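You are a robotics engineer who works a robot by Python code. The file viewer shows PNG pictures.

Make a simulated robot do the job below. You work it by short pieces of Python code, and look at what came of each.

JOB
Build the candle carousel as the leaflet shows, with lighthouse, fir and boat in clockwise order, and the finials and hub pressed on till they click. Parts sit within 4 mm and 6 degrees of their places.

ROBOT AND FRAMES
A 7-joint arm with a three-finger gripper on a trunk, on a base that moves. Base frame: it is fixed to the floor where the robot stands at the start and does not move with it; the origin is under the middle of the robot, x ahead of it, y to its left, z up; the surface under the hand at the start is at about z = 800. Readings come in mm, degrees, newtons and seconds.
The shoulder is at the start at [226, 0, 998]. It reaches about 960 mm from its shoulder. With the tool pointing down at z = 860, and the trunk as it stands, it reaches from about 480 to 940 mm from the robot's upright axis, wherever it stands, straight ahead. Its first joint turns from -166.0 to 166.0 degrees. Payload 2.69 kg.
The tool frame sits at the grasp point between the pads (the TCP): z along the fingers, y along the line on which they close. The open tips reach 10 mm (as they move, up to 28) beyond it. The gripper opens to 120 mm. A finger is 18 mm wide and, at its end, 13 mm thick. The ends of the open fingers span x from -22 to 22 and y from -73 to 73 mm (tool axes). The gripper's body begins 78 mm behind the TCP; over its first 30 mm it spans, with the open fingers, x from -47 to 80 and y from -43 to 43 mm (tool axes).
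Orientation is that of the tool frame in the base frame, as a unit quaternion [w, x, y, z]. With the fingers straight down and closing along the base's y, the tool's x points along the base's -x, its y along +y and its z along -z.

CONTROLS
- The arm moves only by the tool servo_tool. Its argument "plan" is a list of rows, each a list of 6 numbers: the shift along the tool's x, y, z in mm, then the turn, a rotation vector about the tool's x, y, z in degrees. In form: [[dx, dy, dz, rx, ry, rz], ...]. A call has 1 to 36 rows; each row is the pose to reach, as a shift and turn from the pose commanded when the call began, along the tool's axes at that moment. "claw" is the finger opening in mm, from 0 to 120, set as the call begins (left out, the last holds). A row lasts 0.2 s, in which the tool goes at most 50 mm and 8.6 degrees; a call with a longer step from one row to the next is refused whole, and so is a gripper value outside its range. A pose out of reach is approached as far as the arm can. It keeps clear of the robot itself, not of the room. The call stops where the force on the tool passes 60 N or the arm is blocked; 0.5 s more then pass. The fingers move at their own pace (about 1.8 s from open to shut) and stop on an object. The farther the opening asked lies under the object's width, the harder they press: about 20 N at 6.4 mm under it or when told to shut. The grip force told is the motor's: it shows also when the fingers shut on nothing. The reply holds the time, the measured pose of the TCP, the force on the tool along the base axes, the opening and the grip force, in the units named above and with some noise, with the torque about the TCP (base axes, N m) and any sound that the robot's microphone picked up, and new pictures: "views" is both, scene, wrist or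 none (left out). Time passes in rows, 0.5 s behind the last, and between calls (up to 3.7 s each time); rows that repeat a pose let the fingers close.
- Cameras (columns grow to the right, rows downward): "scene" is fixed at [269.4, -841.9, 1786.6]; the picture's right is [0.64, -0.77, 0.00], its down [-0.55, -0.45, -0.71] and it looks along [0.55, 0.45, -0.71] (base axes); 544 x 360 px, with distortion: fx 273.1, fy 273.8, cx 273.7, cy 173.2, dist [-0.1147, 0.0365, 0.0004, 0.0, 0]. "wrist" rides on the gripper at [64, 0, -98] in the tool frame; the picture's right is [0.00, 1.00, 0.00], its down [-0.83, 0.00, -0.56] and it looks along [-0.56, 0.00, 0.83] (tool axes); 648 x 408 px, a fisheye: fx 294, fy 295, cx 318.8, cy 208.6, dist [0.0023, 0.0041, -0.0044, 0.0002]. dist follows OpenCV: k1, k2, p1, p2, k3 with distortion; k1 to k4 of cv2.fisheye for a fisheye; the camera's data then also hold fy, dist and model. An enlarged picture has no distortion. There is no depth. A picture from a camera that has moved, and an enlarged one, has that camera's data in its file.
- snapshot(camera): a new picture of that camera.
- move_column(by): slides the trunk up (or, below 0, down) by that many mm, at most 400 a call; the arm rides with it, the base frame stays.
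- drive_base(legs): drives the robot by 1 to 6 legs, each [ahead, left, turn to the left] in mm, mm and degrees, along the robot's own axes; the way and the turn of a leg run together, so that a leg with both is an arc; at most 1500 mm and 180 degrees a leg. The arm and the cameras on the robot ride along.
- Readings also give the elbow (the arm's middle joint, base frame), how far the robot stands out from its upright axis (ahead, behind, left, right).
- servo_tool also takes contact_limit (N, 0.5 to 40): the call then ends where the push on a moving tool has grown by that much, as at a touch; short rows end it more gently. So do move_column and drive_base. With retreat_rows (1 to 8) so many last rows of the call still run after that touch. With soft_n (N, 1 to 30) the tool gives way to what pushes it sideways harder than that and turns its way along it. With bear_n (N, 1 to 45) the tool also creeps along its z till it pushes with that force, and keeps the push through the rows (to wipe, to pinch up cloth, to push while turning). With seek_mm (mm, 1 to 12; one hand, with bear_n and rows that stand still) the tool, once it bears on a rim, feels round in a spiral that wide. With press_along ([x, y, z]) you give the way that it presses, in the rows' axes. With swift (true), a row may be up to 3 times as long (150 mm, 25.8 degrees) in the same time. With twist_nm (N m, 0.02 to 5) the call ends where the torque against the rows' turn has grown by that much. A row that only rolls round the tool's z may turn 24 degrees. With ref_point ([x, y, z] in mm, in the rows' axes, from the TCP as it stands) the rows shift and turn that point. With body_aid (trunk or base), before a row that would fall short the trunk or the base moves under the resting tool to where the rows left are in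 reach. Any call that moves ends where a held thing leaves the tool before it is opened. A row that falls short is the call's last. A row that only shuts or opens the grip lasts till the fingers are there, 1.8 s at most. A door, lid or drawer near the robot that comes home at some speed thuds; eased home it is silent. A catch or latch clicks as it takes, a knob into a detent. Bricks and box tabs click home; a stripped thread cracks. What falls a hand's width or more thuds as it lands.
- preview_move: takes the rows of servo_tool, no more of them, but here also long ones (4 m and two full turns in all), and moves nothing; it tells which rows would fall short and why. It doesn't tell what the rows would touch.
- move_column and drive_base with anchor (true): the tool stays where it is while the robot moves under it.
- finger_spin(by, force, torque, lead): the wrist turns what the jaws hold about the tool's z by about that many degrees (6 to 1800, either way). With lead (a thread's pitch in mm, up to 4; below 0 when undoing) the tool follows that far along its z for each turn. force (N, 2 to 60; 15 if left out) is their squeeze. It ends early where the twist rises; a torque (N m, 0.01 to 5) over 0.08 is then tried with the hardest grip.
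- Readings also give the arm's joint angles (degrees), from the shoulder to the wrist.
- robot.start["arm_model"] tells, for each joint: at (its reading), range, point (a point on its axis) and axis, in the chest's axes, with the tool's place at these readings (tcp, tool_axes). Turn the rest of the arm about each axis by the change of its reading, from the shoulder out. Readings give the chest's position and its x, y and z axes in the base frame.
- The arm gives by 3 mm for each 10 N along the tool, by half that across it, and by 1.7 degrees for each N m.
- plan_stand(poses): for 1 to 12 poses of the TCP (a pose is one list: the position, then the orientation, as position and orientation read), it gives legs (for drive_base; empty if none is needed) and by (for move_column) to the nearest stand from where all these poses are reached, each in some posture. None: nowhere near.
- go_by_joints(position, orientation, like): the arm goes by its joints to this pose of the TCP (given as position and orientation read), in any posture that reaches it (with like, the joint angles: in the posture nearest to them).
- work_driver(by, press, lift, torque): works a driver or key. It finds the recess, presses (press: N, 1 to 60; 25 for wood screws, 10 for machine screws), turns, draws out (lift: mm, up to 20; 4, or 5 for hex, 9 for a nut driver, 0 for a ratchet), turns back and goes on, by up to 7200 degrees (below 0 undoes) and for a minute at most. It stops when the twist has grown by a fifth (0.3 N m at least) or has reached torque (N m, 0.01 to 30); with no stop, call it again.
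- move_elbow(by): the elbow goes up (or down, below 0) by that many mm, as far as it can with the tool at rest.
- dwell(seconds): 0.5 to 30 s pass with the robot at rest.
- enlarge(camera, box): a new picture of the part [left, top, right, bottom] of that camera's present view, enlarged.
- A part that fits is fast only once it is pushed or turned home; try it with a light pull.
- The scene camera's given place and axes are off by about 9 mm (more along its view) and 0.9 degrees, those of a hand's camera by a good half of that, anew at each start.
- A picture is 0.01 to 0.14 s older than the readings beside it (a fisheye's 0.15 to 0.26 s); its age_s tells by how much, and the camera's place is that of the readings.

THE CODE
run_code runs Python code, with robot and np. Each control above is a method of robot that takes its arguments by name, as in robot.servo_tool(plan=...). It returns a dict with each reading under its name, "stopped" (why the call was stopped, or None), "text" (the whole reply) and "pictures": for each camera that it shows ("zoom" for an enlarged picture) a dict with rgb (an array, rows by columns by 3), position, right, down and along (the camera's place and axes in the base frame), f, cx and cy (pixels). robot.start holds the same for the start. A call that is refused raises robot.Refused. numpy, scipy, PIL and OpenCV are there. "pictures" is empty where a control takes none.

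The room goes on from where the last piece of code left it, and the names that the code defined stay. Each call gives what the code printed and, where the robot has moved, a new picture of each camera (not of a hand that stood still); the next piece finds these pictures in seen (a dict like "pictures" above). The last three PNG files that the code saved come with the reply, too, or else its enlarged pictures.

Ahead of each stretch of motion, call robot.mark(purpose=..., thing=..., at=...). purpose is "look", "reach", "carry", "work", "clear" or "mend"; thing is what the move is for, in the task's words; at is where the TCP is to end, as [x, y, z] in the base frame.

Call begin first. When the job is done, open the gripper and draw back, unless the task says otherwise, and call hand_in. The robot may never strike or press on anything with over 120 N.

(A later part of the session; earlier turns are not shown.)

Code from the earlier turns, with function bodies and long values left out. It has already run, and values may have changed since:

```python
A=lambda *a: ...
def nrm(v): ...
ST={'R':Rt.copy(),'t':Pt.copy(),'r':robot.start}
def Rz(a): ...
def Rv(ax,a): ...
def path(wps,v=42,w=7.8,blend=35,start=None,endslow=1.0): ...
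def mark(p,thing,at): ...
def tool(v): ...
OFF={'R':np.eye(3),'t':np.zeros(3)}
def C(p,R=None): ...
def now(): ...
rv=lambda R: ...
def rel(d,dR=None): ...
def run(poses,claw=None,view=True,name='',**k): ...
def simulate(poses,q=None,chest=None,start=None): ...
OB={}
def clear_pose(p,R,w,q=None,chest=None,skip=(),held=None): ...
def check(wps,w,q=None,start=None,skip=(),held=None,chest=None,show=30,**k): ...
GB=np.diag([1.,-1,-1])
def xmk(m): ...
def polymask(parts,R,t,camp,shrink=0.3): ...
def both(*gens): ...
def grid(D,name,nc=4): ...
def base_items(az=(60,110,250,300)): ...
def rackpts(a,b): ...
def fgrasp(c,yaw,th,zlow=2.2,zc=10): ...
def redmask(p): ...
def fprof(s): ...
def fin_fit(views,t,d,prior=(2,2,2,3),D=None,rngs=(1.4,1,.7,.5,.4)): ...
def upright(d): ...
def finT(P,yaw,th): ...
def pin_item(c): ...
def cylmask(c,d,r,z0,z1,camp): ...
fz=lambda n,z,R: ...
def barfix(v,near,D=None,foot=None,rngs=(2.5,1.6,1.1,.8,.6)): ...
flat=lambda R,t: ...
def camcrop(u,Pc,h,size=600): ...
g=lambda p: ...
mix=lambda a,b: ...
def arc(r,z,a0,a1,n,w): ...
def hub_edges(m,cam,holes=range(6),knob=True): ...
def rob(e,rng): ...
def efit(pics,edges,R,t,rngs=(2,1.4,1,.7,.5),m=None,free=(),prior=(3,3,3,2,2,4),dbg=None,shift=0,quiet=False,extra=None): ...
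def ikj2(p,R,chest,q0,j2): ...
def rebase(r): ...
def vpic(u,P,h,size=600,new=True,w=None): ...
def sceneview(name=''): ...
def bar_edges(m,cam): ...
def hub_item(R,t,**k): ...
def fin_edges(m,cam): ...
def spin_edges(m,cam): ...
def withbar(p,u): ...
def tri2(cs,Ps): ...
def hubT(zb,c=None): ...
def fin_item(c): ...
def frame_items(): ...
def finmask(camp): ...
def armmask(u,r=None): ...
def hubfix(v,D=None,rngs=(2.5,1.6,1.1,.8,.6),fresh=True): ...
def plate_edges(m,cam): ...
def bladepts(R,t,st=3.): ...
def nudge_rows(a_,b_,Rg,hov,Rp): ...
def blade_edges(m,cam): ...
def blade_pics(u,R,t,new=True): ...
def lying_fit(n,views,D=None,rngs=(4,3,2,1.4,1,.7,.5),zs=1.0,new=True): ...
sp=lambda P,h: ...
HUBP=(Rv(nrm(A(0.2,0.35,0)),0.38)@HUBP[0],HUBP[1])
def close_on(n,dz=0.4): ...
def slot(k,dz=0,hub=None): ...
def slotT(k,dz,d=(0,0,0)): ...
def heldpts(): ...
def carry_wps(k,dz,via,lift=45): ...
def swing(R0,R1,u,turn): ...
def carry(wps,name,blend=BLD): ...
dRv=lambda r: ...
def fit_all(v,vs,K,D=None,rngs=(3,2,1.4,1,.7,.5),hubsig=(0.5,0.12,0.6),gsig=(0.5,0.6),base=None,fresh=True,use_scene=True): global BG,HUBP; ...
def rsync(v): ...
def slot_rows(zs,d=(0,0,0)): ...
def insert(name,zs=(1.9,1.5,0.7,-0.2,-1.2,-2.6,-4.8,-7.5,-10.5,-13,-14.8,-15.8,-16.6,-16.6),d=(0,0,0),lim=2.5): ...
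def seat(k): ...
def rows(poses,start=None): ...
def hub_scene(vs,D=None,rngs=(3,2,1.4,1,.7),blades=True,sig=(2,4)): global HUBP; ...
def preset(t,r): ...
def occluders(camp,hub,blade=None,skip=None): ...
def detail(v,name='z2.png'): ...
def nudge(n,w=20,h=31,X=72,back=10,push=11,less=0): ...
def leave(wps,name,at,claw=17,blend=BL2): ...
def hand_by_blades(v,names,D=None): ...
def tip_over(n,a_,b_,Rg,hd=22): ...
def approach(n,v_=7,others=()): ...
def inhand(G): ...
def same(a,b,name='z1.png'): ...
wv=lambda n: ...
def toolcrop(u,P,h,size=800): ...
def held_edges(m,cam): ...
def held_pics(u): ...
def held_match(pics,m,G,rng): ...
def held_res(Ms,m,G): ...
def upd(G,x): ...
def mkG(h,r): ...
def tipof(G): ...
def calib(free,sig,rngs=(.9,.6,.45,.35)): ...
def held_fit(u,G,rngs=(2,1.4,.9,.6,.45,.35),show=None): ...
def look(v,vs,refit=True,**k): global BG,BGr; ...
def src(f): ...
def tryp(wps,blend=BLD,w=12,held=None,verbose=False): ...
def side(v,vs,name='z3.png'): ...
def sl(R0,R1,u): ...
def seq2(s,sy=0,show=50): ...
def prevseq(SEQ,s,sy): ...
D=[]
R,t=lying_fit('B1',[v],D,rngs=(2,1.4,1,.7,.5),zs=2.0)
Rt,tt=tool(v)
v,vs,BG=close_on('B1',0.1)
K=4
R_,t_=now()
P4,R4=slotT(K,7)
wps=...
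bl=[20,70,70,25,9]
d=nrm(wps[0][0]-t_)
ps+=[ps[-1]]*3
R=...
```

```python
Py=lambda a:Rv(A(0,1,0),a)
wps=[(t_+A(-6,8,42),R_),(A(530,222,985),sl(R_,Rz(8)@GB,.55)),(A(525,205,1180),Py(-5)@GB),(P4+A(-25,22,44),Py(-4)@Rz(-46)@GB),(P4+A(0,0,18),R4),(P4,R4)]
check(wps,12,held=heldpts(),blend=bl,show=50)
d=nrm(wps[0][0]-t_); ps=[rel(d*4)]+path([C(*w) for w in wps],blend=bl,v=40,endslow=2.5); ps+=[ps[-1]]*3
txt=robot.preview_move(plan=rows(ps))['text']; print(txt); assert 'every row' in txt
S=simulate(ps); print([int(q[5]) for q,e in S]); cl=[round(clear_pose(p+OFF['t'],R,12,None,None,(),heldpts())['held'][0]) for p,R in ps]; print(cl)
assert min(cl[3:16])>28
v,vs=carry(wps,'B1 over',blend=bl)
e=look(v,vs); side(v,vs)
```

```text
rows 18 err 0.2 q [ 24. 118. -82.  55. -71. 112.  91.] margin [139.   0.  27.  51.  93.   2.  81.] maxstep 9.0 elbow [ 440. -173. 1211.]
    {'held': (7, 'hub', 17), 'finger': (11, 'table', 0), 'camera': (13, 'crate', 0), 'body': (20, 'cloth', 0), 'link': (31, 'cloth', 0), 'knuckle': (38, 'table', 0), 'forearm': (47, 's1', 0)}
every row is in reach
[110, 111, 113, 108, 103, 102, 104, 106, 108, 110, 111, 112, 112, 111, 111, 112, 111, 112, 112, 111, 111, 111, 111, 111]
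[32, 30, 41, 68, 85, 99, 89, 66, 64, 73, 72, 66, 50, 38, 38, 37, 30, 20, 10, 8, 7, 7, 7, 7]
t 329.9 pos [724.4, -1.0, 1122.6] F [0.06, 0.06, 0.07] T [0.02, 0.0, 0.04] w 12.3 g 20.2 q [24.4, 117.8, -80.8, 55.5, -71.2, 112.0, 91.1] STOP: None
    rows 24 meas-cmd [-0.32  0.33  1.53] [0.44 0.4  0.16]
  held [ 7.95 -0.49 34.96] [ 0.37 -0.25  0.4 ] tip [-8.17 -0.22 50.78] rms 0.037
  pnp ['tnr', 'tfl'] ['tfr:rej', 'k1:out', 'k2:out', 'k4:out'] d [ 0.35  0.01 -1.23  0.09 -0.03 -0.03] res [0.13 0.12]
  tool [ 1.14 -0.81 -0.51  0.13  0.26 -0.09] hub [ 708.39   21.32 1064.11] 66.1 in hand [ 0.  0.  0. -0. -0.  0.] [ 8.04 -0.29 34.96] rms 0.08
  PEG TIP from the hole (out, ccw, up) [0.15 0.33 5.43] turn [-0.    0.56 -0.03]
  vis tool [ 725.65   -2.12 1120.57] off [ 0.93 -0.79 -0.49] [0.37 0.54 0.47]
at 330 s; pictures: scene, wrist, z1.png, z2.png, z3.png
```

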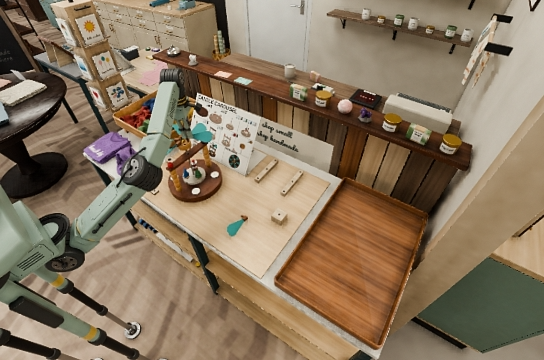

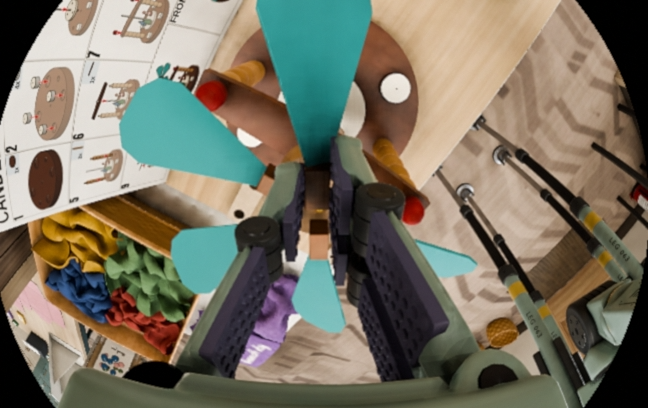

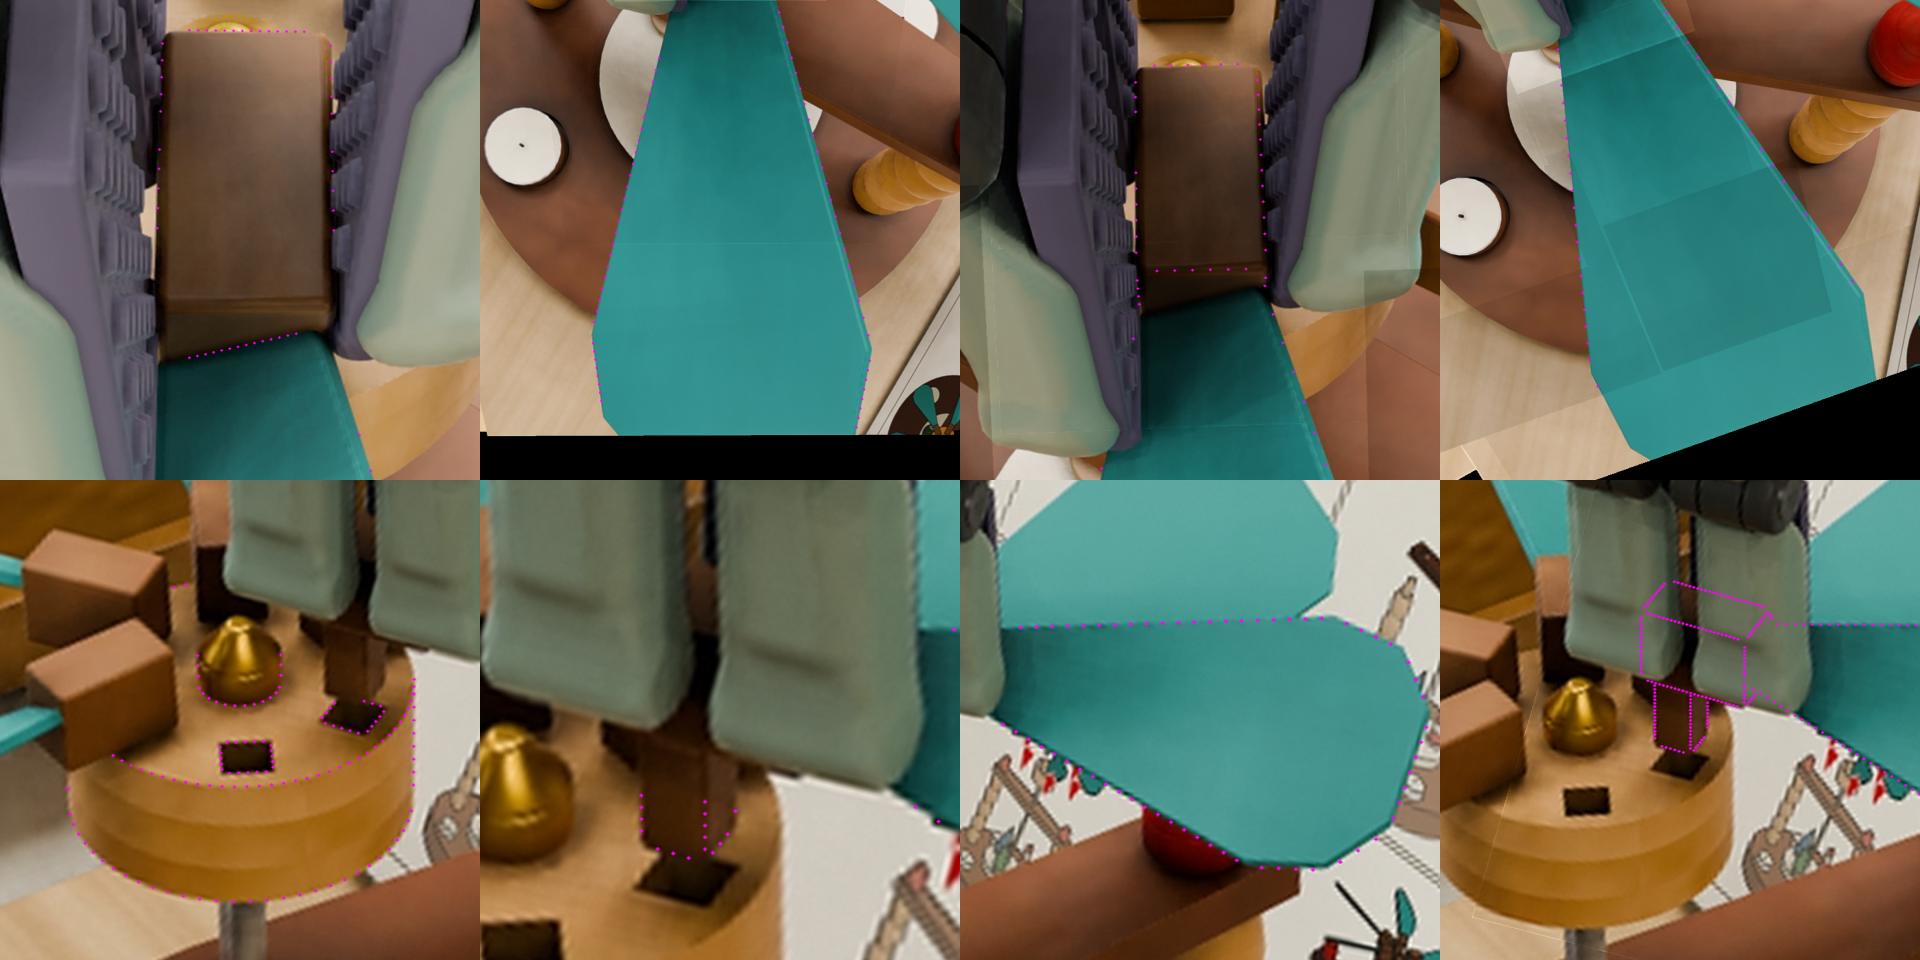

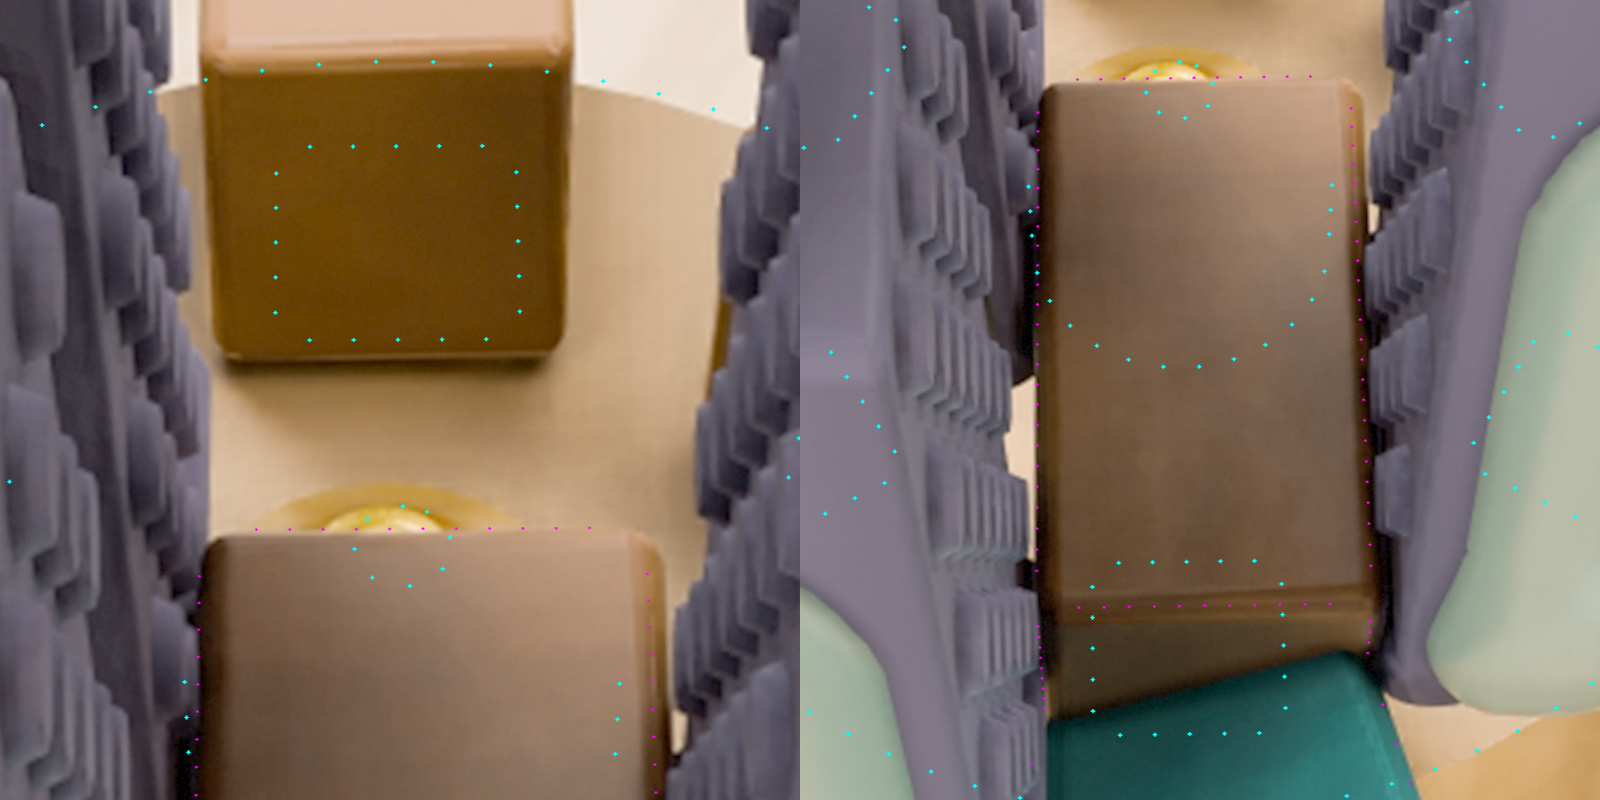

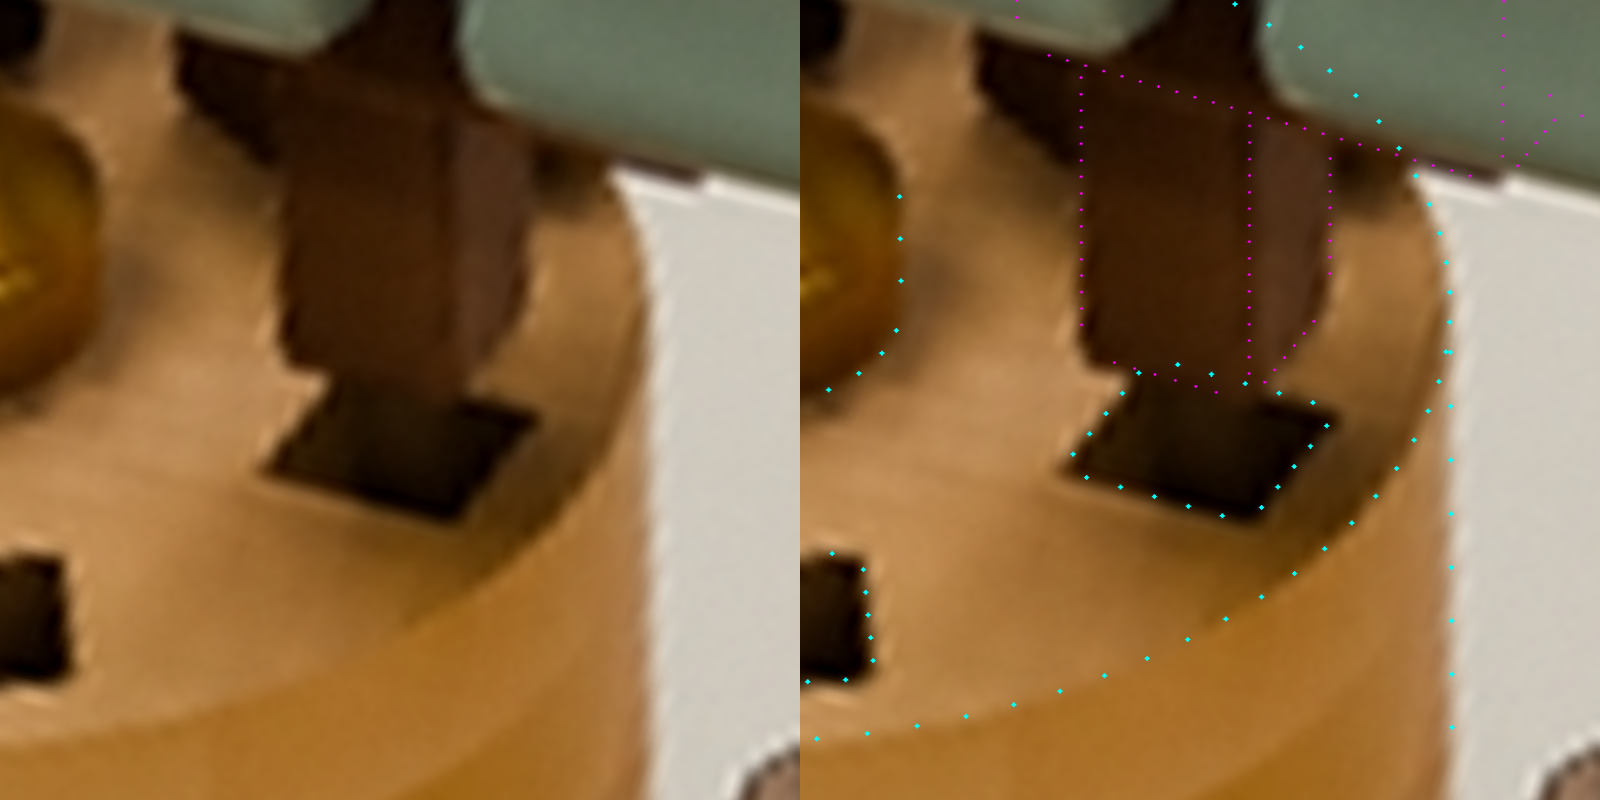

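```python
mark('carry','blade',slotT(K,2)[0]); dd=(0,-0.3,0)
v=run(slot_rows([4.3,3.0,2.1,1.8,1.8,1.8],dd),contact_limit=3,name='B1 2mm'); vs=sceneview('B1 2mm')
e=look(v,vs); side(v,vs)
```

```text
t 331.3 pos [723.2, -1.3, 1118.9] F [-0.09, 0.04, 0.34] T [0.0, -0.01, 0.04] w 12.3 g 20.6 q [24.9, 117.8, -80.9, 57.0, -71.5, 111.4, 91.7] STOP: None
    rows 6 meas-cmd [-0.65 -0.08  1.39] [0.22 0.17 0.23]
  held [ 8.14 -0.41 35.17] [0.23 0.03 0.39] tip [-8.11 -0.27 51.02] rms 0.039
  pnp ['tnr', 'tfl'] ['tfr:rej', 'k1:out', 'k2:out', 'k4:out'] d [-0.48 -0.17 -0.73  0.01  0.11  0.01] res [0.07 0.1 ]
  tool [ 1.24 -0.81 -0.58  0.12  0.27 -0.06] hub [ 708.4    21.32 1064.11] 66.1 in hand [ 0.  0.  0. -0. -0.  0.] [ 8.24 -0.21 35.17] rms 0.078
  PEG TIP from the hole (out, ccw, up) [-0.21  0.58  1.85] turn [ 0.19 -0.54 -0.01]
  vis tool [ 725.15   -1.15 1117.33] off [ 1.3   0.07 -0.18] [0.2  0.36 0.46]
at 331 s; pictures: scene, wrist, z1.png, z2.png, z3.png
```

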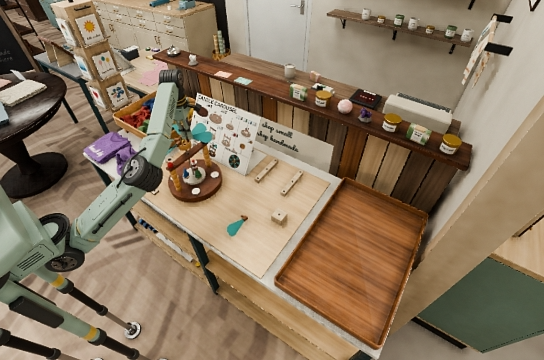

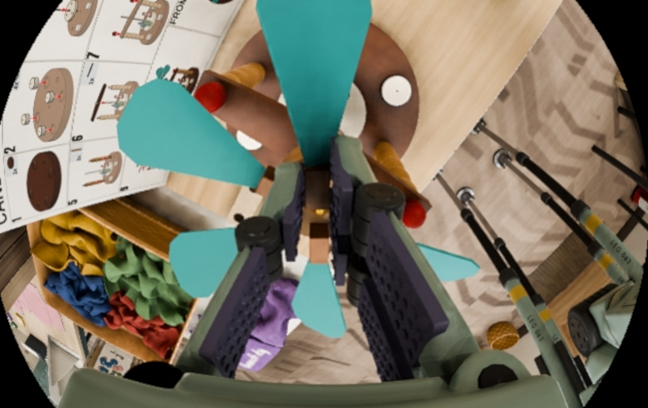

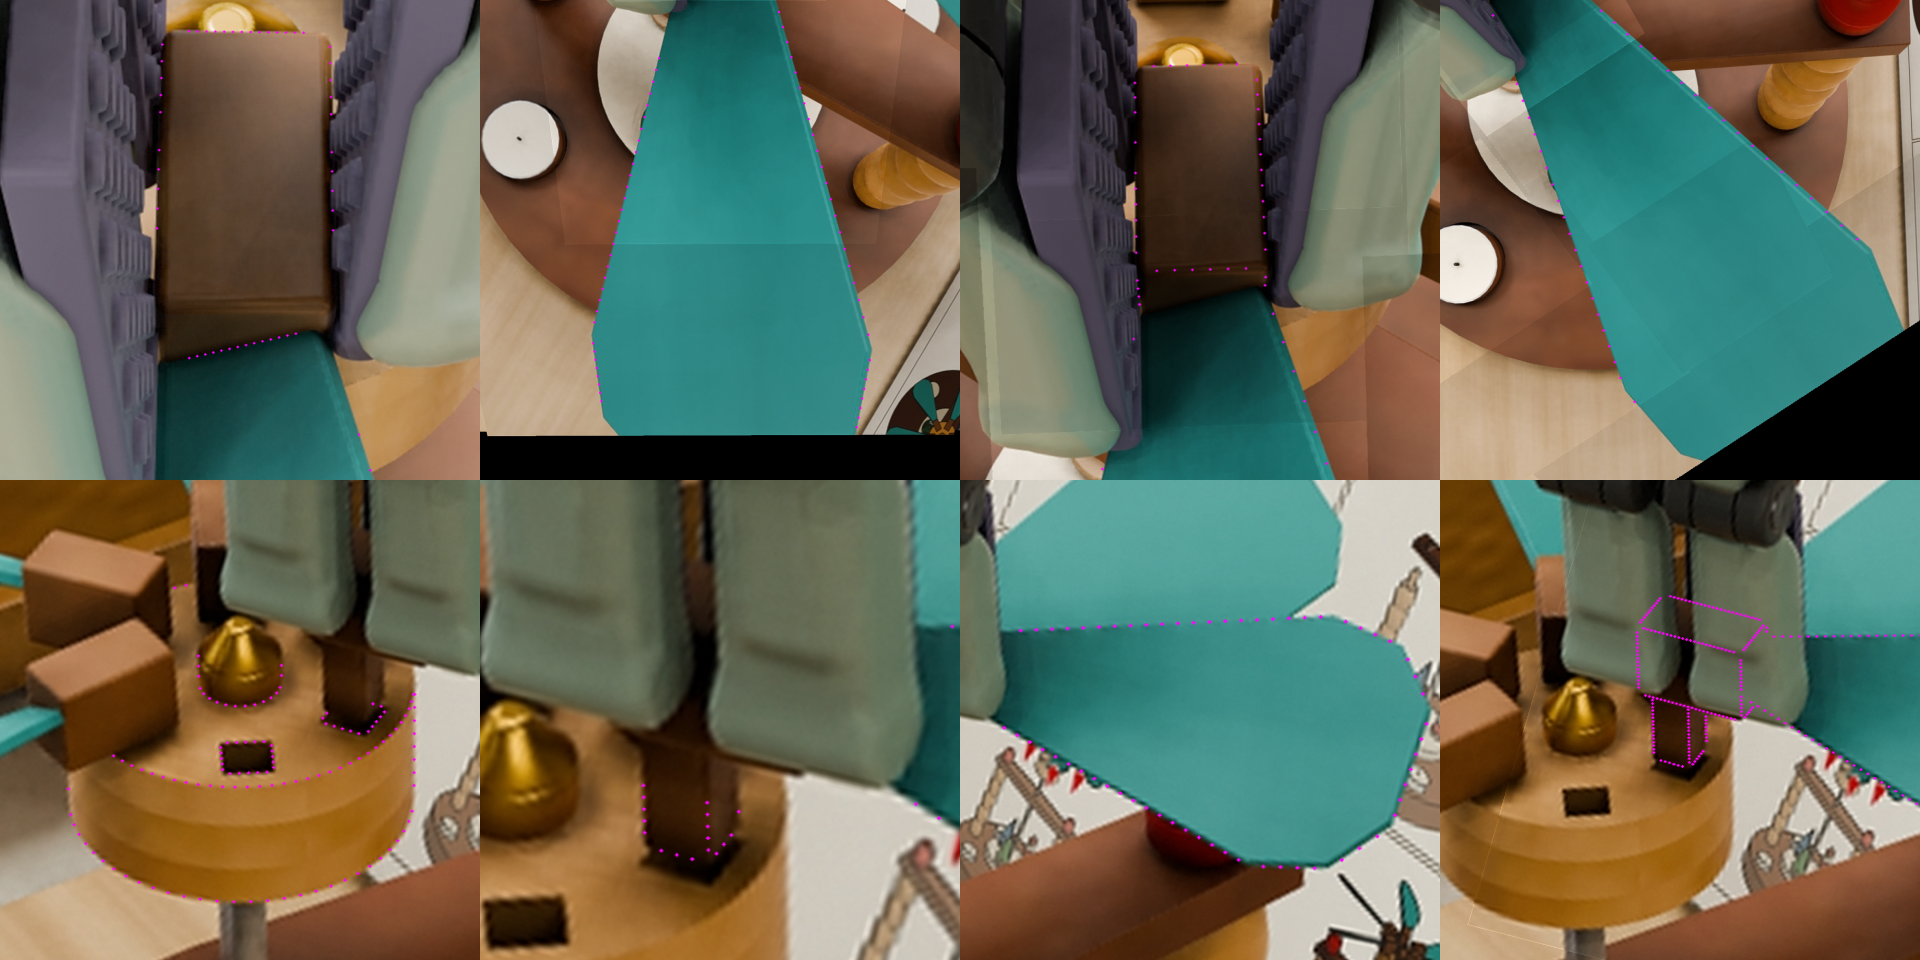

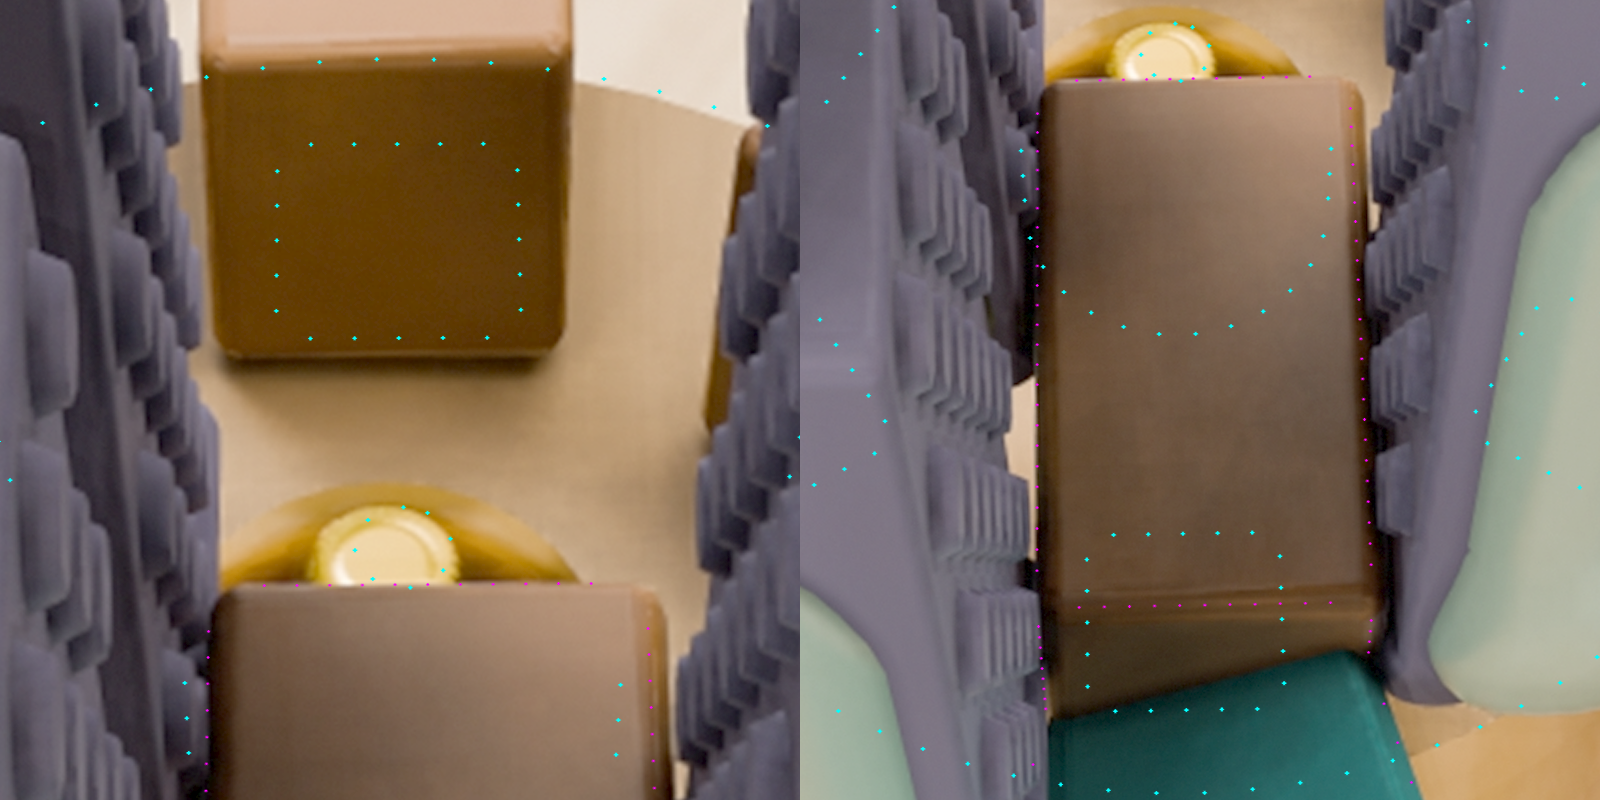

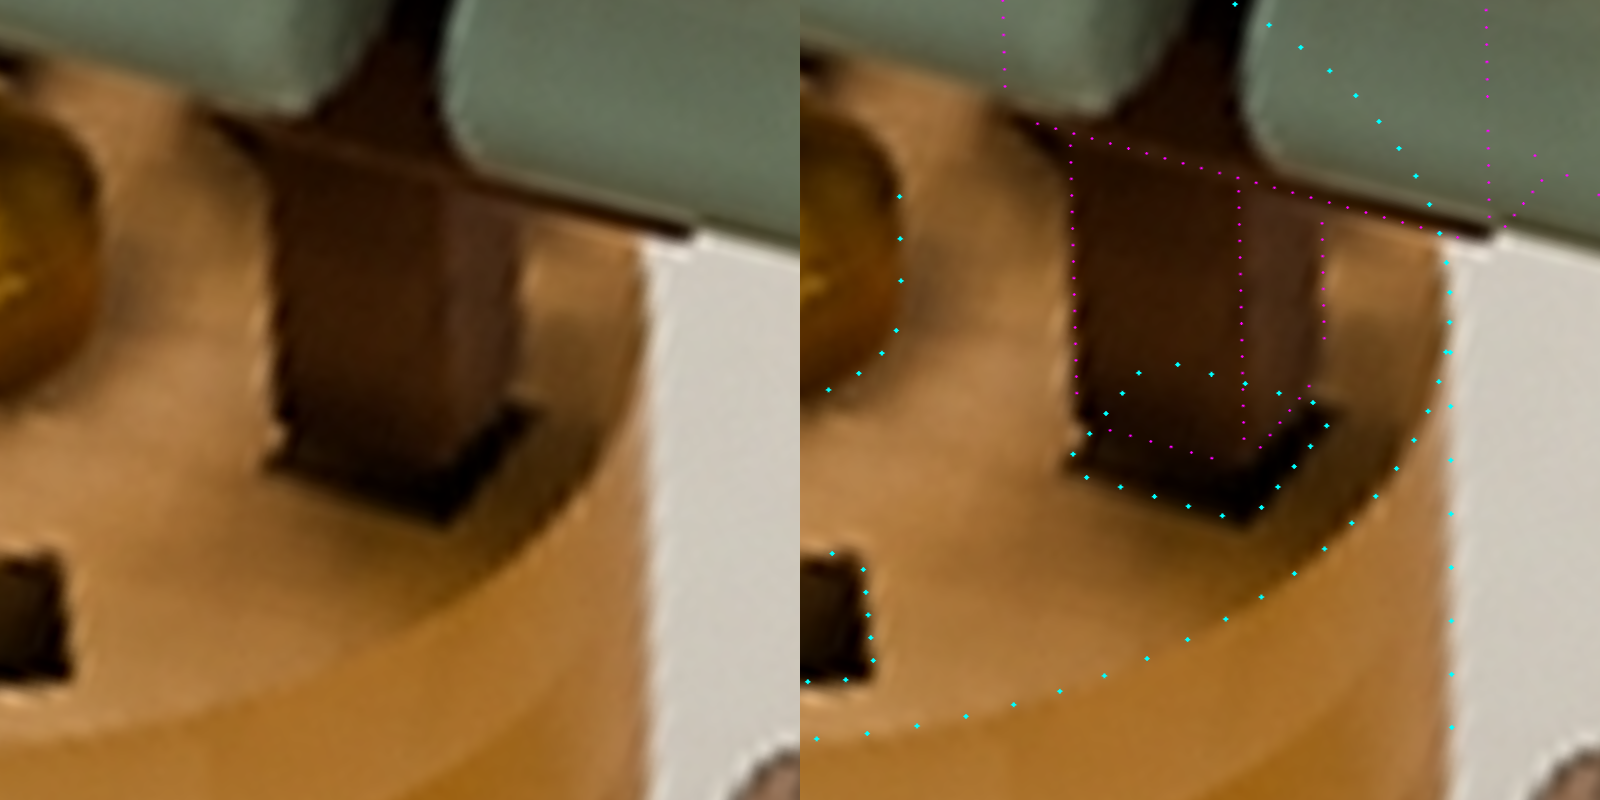

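```python
dd=(0.3,-0.5,0); mark('carry','blade',slotT(K,1.4,dd)[0])
v=run(slot_rows([1.7,1.5,1.5,1.5],dd),contact_limit=3,name='B1 1.4mm'); vs=sceneview('B1 1.4mm')
e=look(v,vs); side(v,vs)
```

```text
t 332.3 pos [723.9, -1.7, 1117.6] F [0.5, -0.03, 0.03] T [0.03, 0.0, -0.03] w 12.3 g 19.8 q [25.0, 117.7, -80.8, 56.7, -71.3, 111.6, 91.5] STOP: None
    rows 4 meas-cmd [0.2  0.85 0.5 ] [0.2  0.05 0.22]
  held [ 7.81 -0.53 34.79] [ 0.43 -0.44  0.4 ] tip [-8.19 -0.2  50.58] rms 0.037
  pnp ['tnr', 'tfl'] ['tfr:rej', 'k1:out', 'k2:out', 'k4:out'] d [ 0.26 -0.24 -1.09  0.11  0.04 -0.11] res [0.14 0.12]
  tool [ 1.25 -0.79 -0.51  0.12  0.27 -0.04] hub [ 708.39   21.3  1064.11] 66.13 in hand [ 0.  0.  0. -0. -0.  0.] [ 7.91 -0.33 34.79] rms 0.082
  PEG TIP from the hole (out, ccw, up) [ 0.33 -0.49  2.3 ] turn [-0.03  0.44 -0.05]
  vis tool [ 724.97   -2.6  1117.28] off [ 1.27 -0.05  0.18] [0.28 0.19 0.45]
at 332 s; pictures: scene, wrist, z1.png, z2.png, z3.png
```

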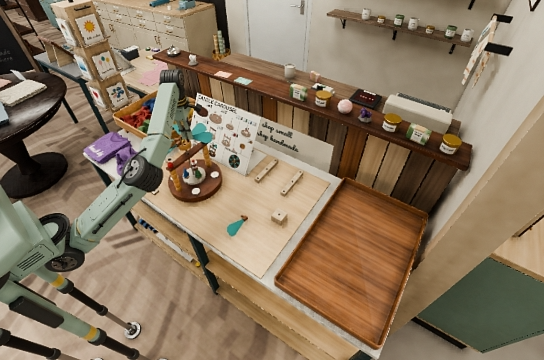

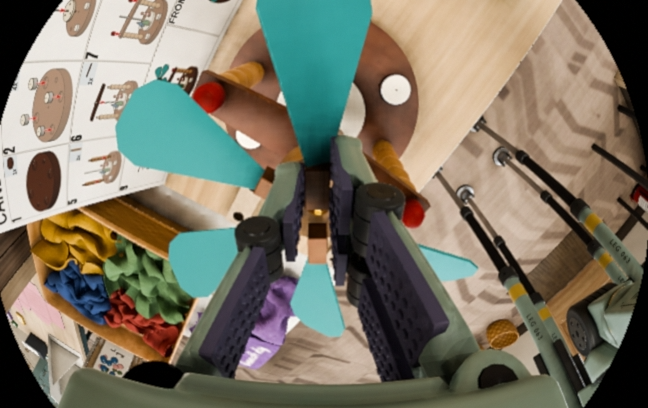

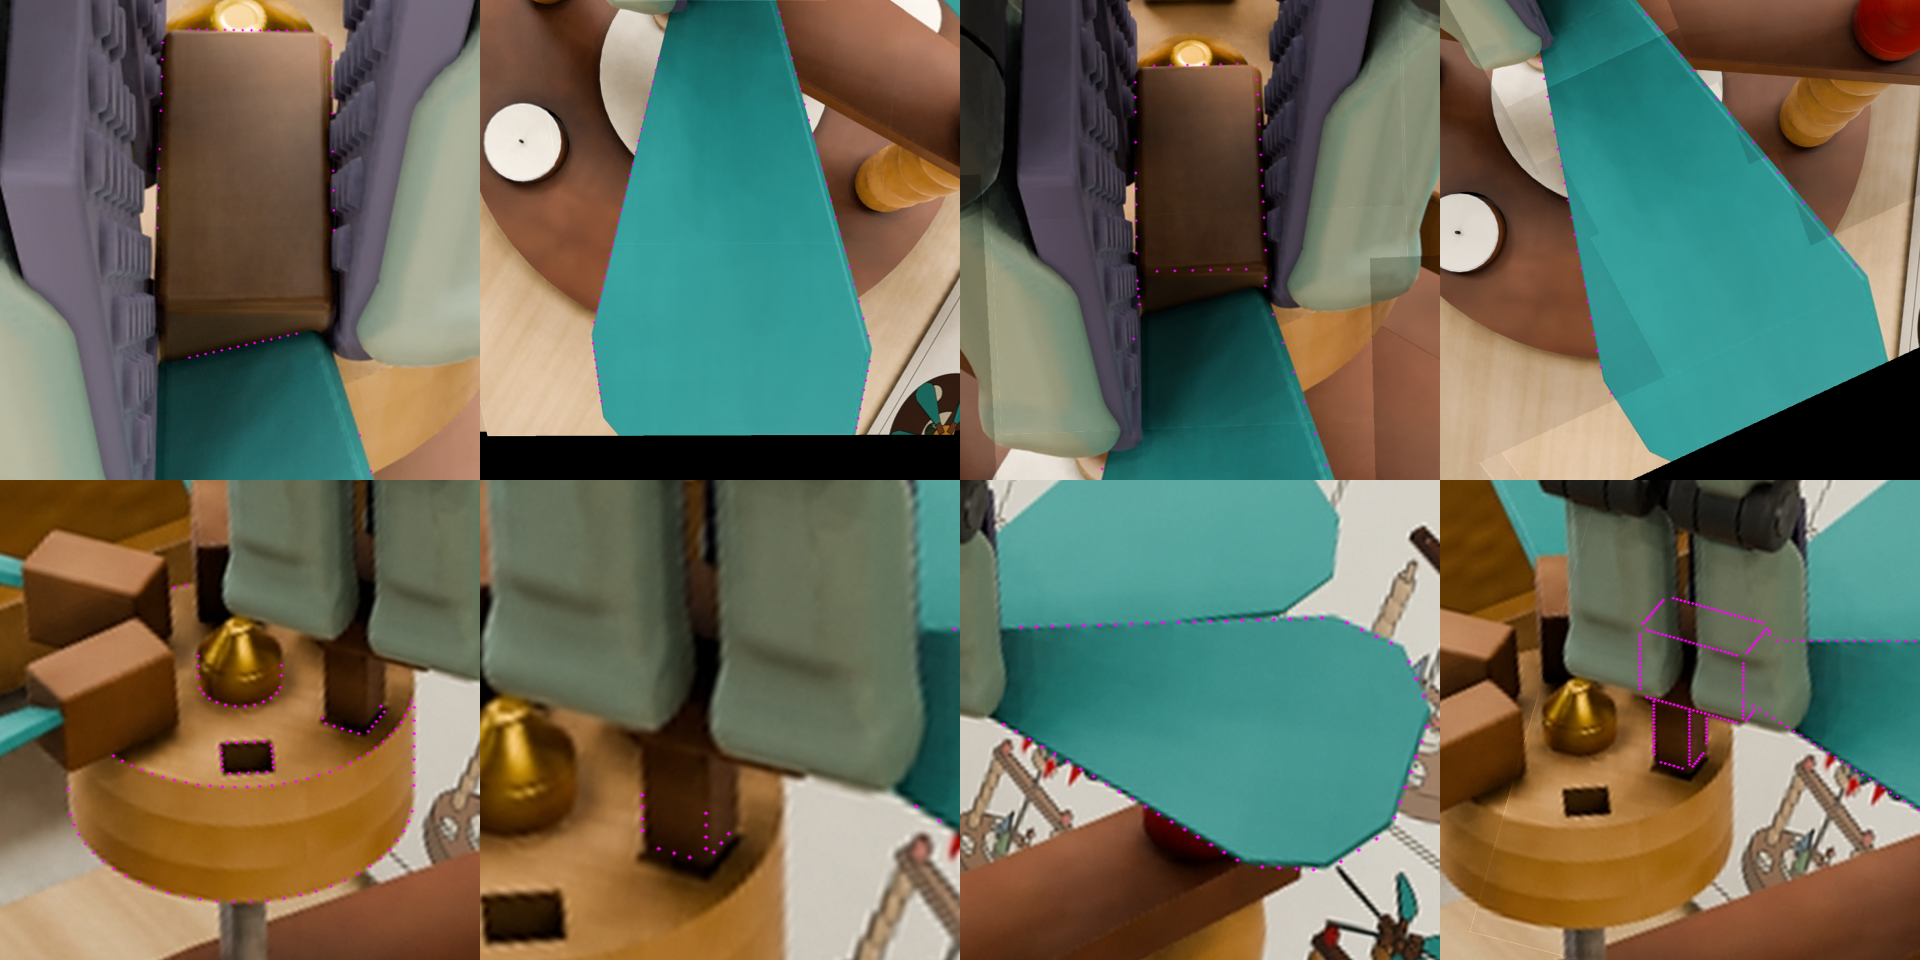

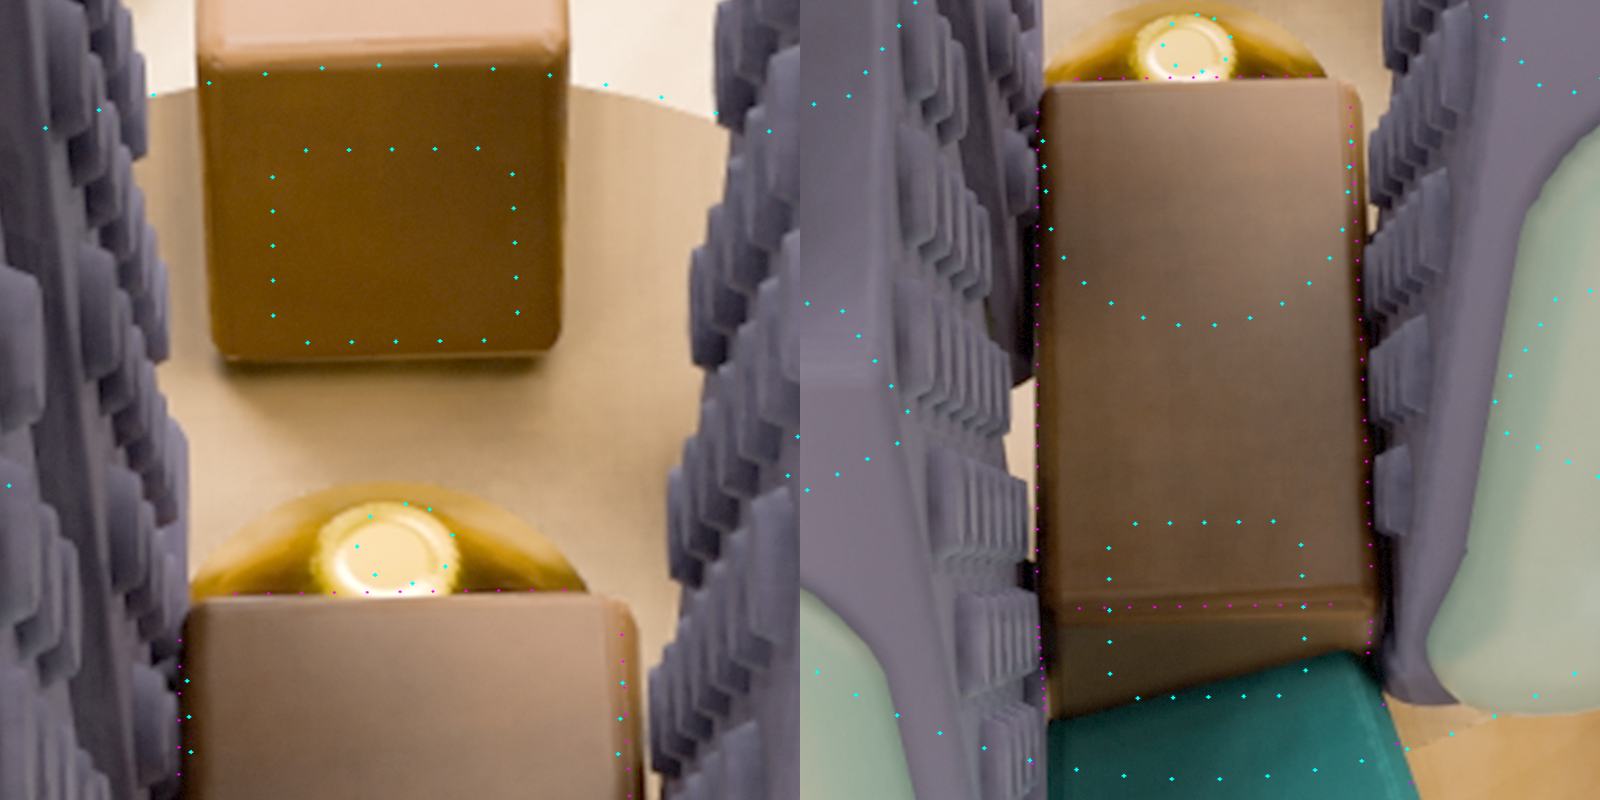

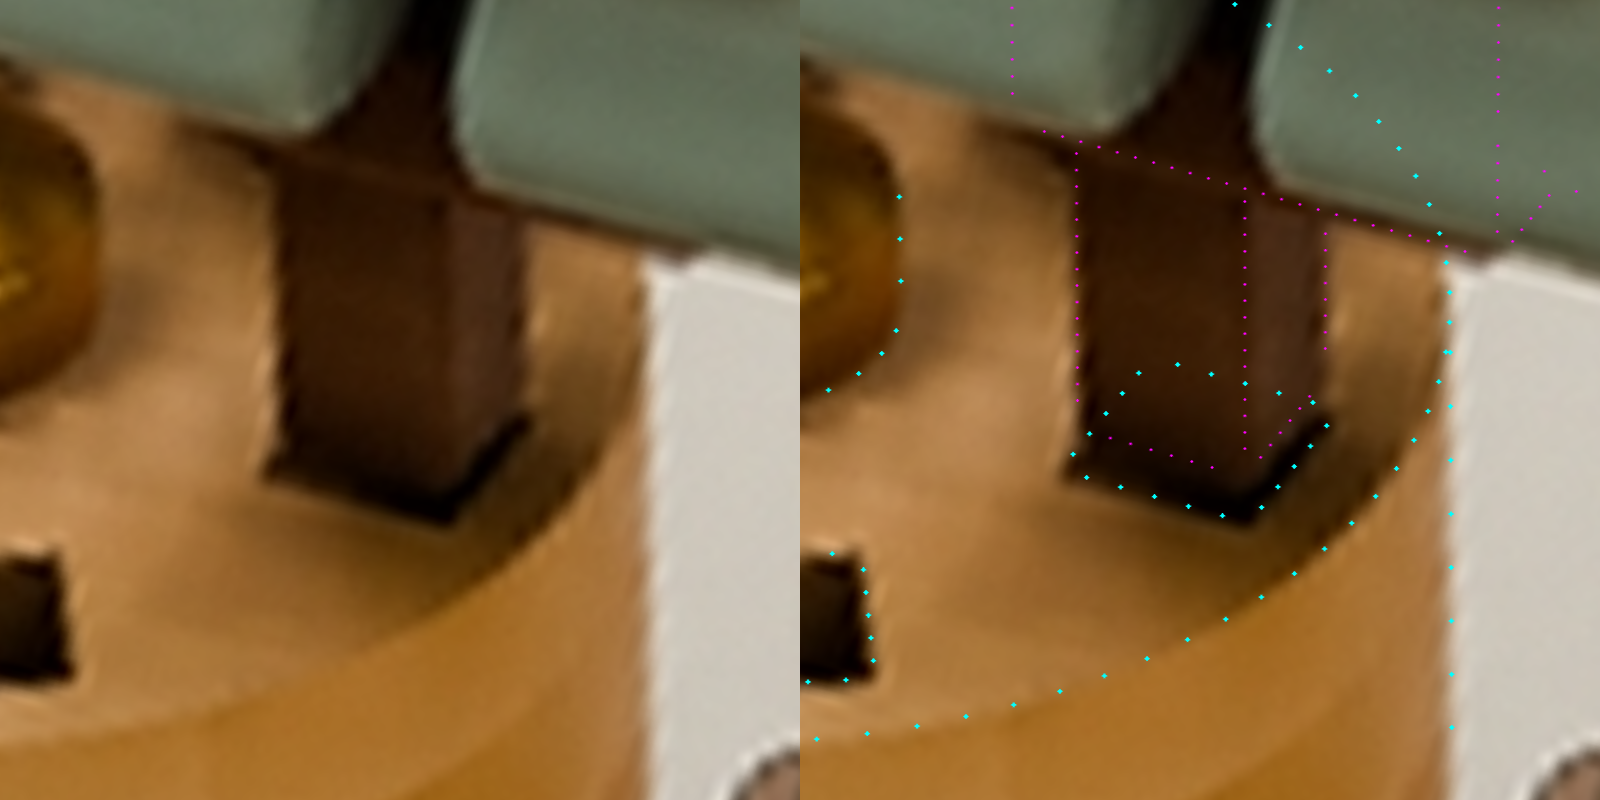

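```python
def sink(ds,lim=2.5,name='',side_=(0,0,0)):
    ax=HUBP[0][:,2]; Rs,_=slot(K,0); mark('carry','blade',now()[1]-ax*ds[-1])
    v=run([rel(-ax*d+Rs@np.array(side_,float)) for d in ds],contact_limit=lim,name=name); return v,sceneview(name)
v,vs=sink([0.4,0.9,1.6,2.4,3.4,4.9,7.1,9.8,12.8,15.3,17.0,18.0,18.8,18.8],name='B1 in')
e=look(v,vs,hubsig=(1,.15,1.5)); side(v,vs)
```

```text
t 335.3 pos [723.9, -2.4, 1101.7] F [0.4, 0.6, 0.0] T [0.01, -0.03, -0.02] w 12.3 g 19.7 q [26.4, 116.4, -80.8, 59.8, -71.3, 109.9, 92.9] STOP: stopped in row 13: the force on the tool changed by as much as was asked; the commanded pose now lies on the row's line, as far along as the tool got
    rows 14 meas-cmd [0.11 0.33 3.4 ] [0.2  0.05 0.22]
  held [ 7.81 -0.53 34.82] [ 0.45 -0.44  0.39] tip [-8.19 -0.18 50.61] rms 0.035
  pnp ['tnr'] ['tfl:rej', 'tfr:rej', 'k1:out', 'k2:out', 'k4:out'] d [ 0.3   0.11 -0.1   0.02 -0.05 -0.03] res [0.02]
  tool [ 0.87 -0.25 -1.22 -0.    0.3  -0.06] hub [ 708.35   21.54 1064.1 ] 65.79 in hand [ 0.  0.  0. -0. -0.  0.] [ 7.91 -0.33 34.82] rms 0.08
  PEG TIP from the hole (out, ccw, up) [ -0.04  -0.44 -14.64] turn [-0.05  0.51  0.27]
  vis tool [ 724.76   -2.27 1100.39] off [ 0.99  0.43 -0.81] [0.28 0.21 0.41]
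at 335 s; pictures: scene, wrist, z1.png, z2.png, z3.png
```

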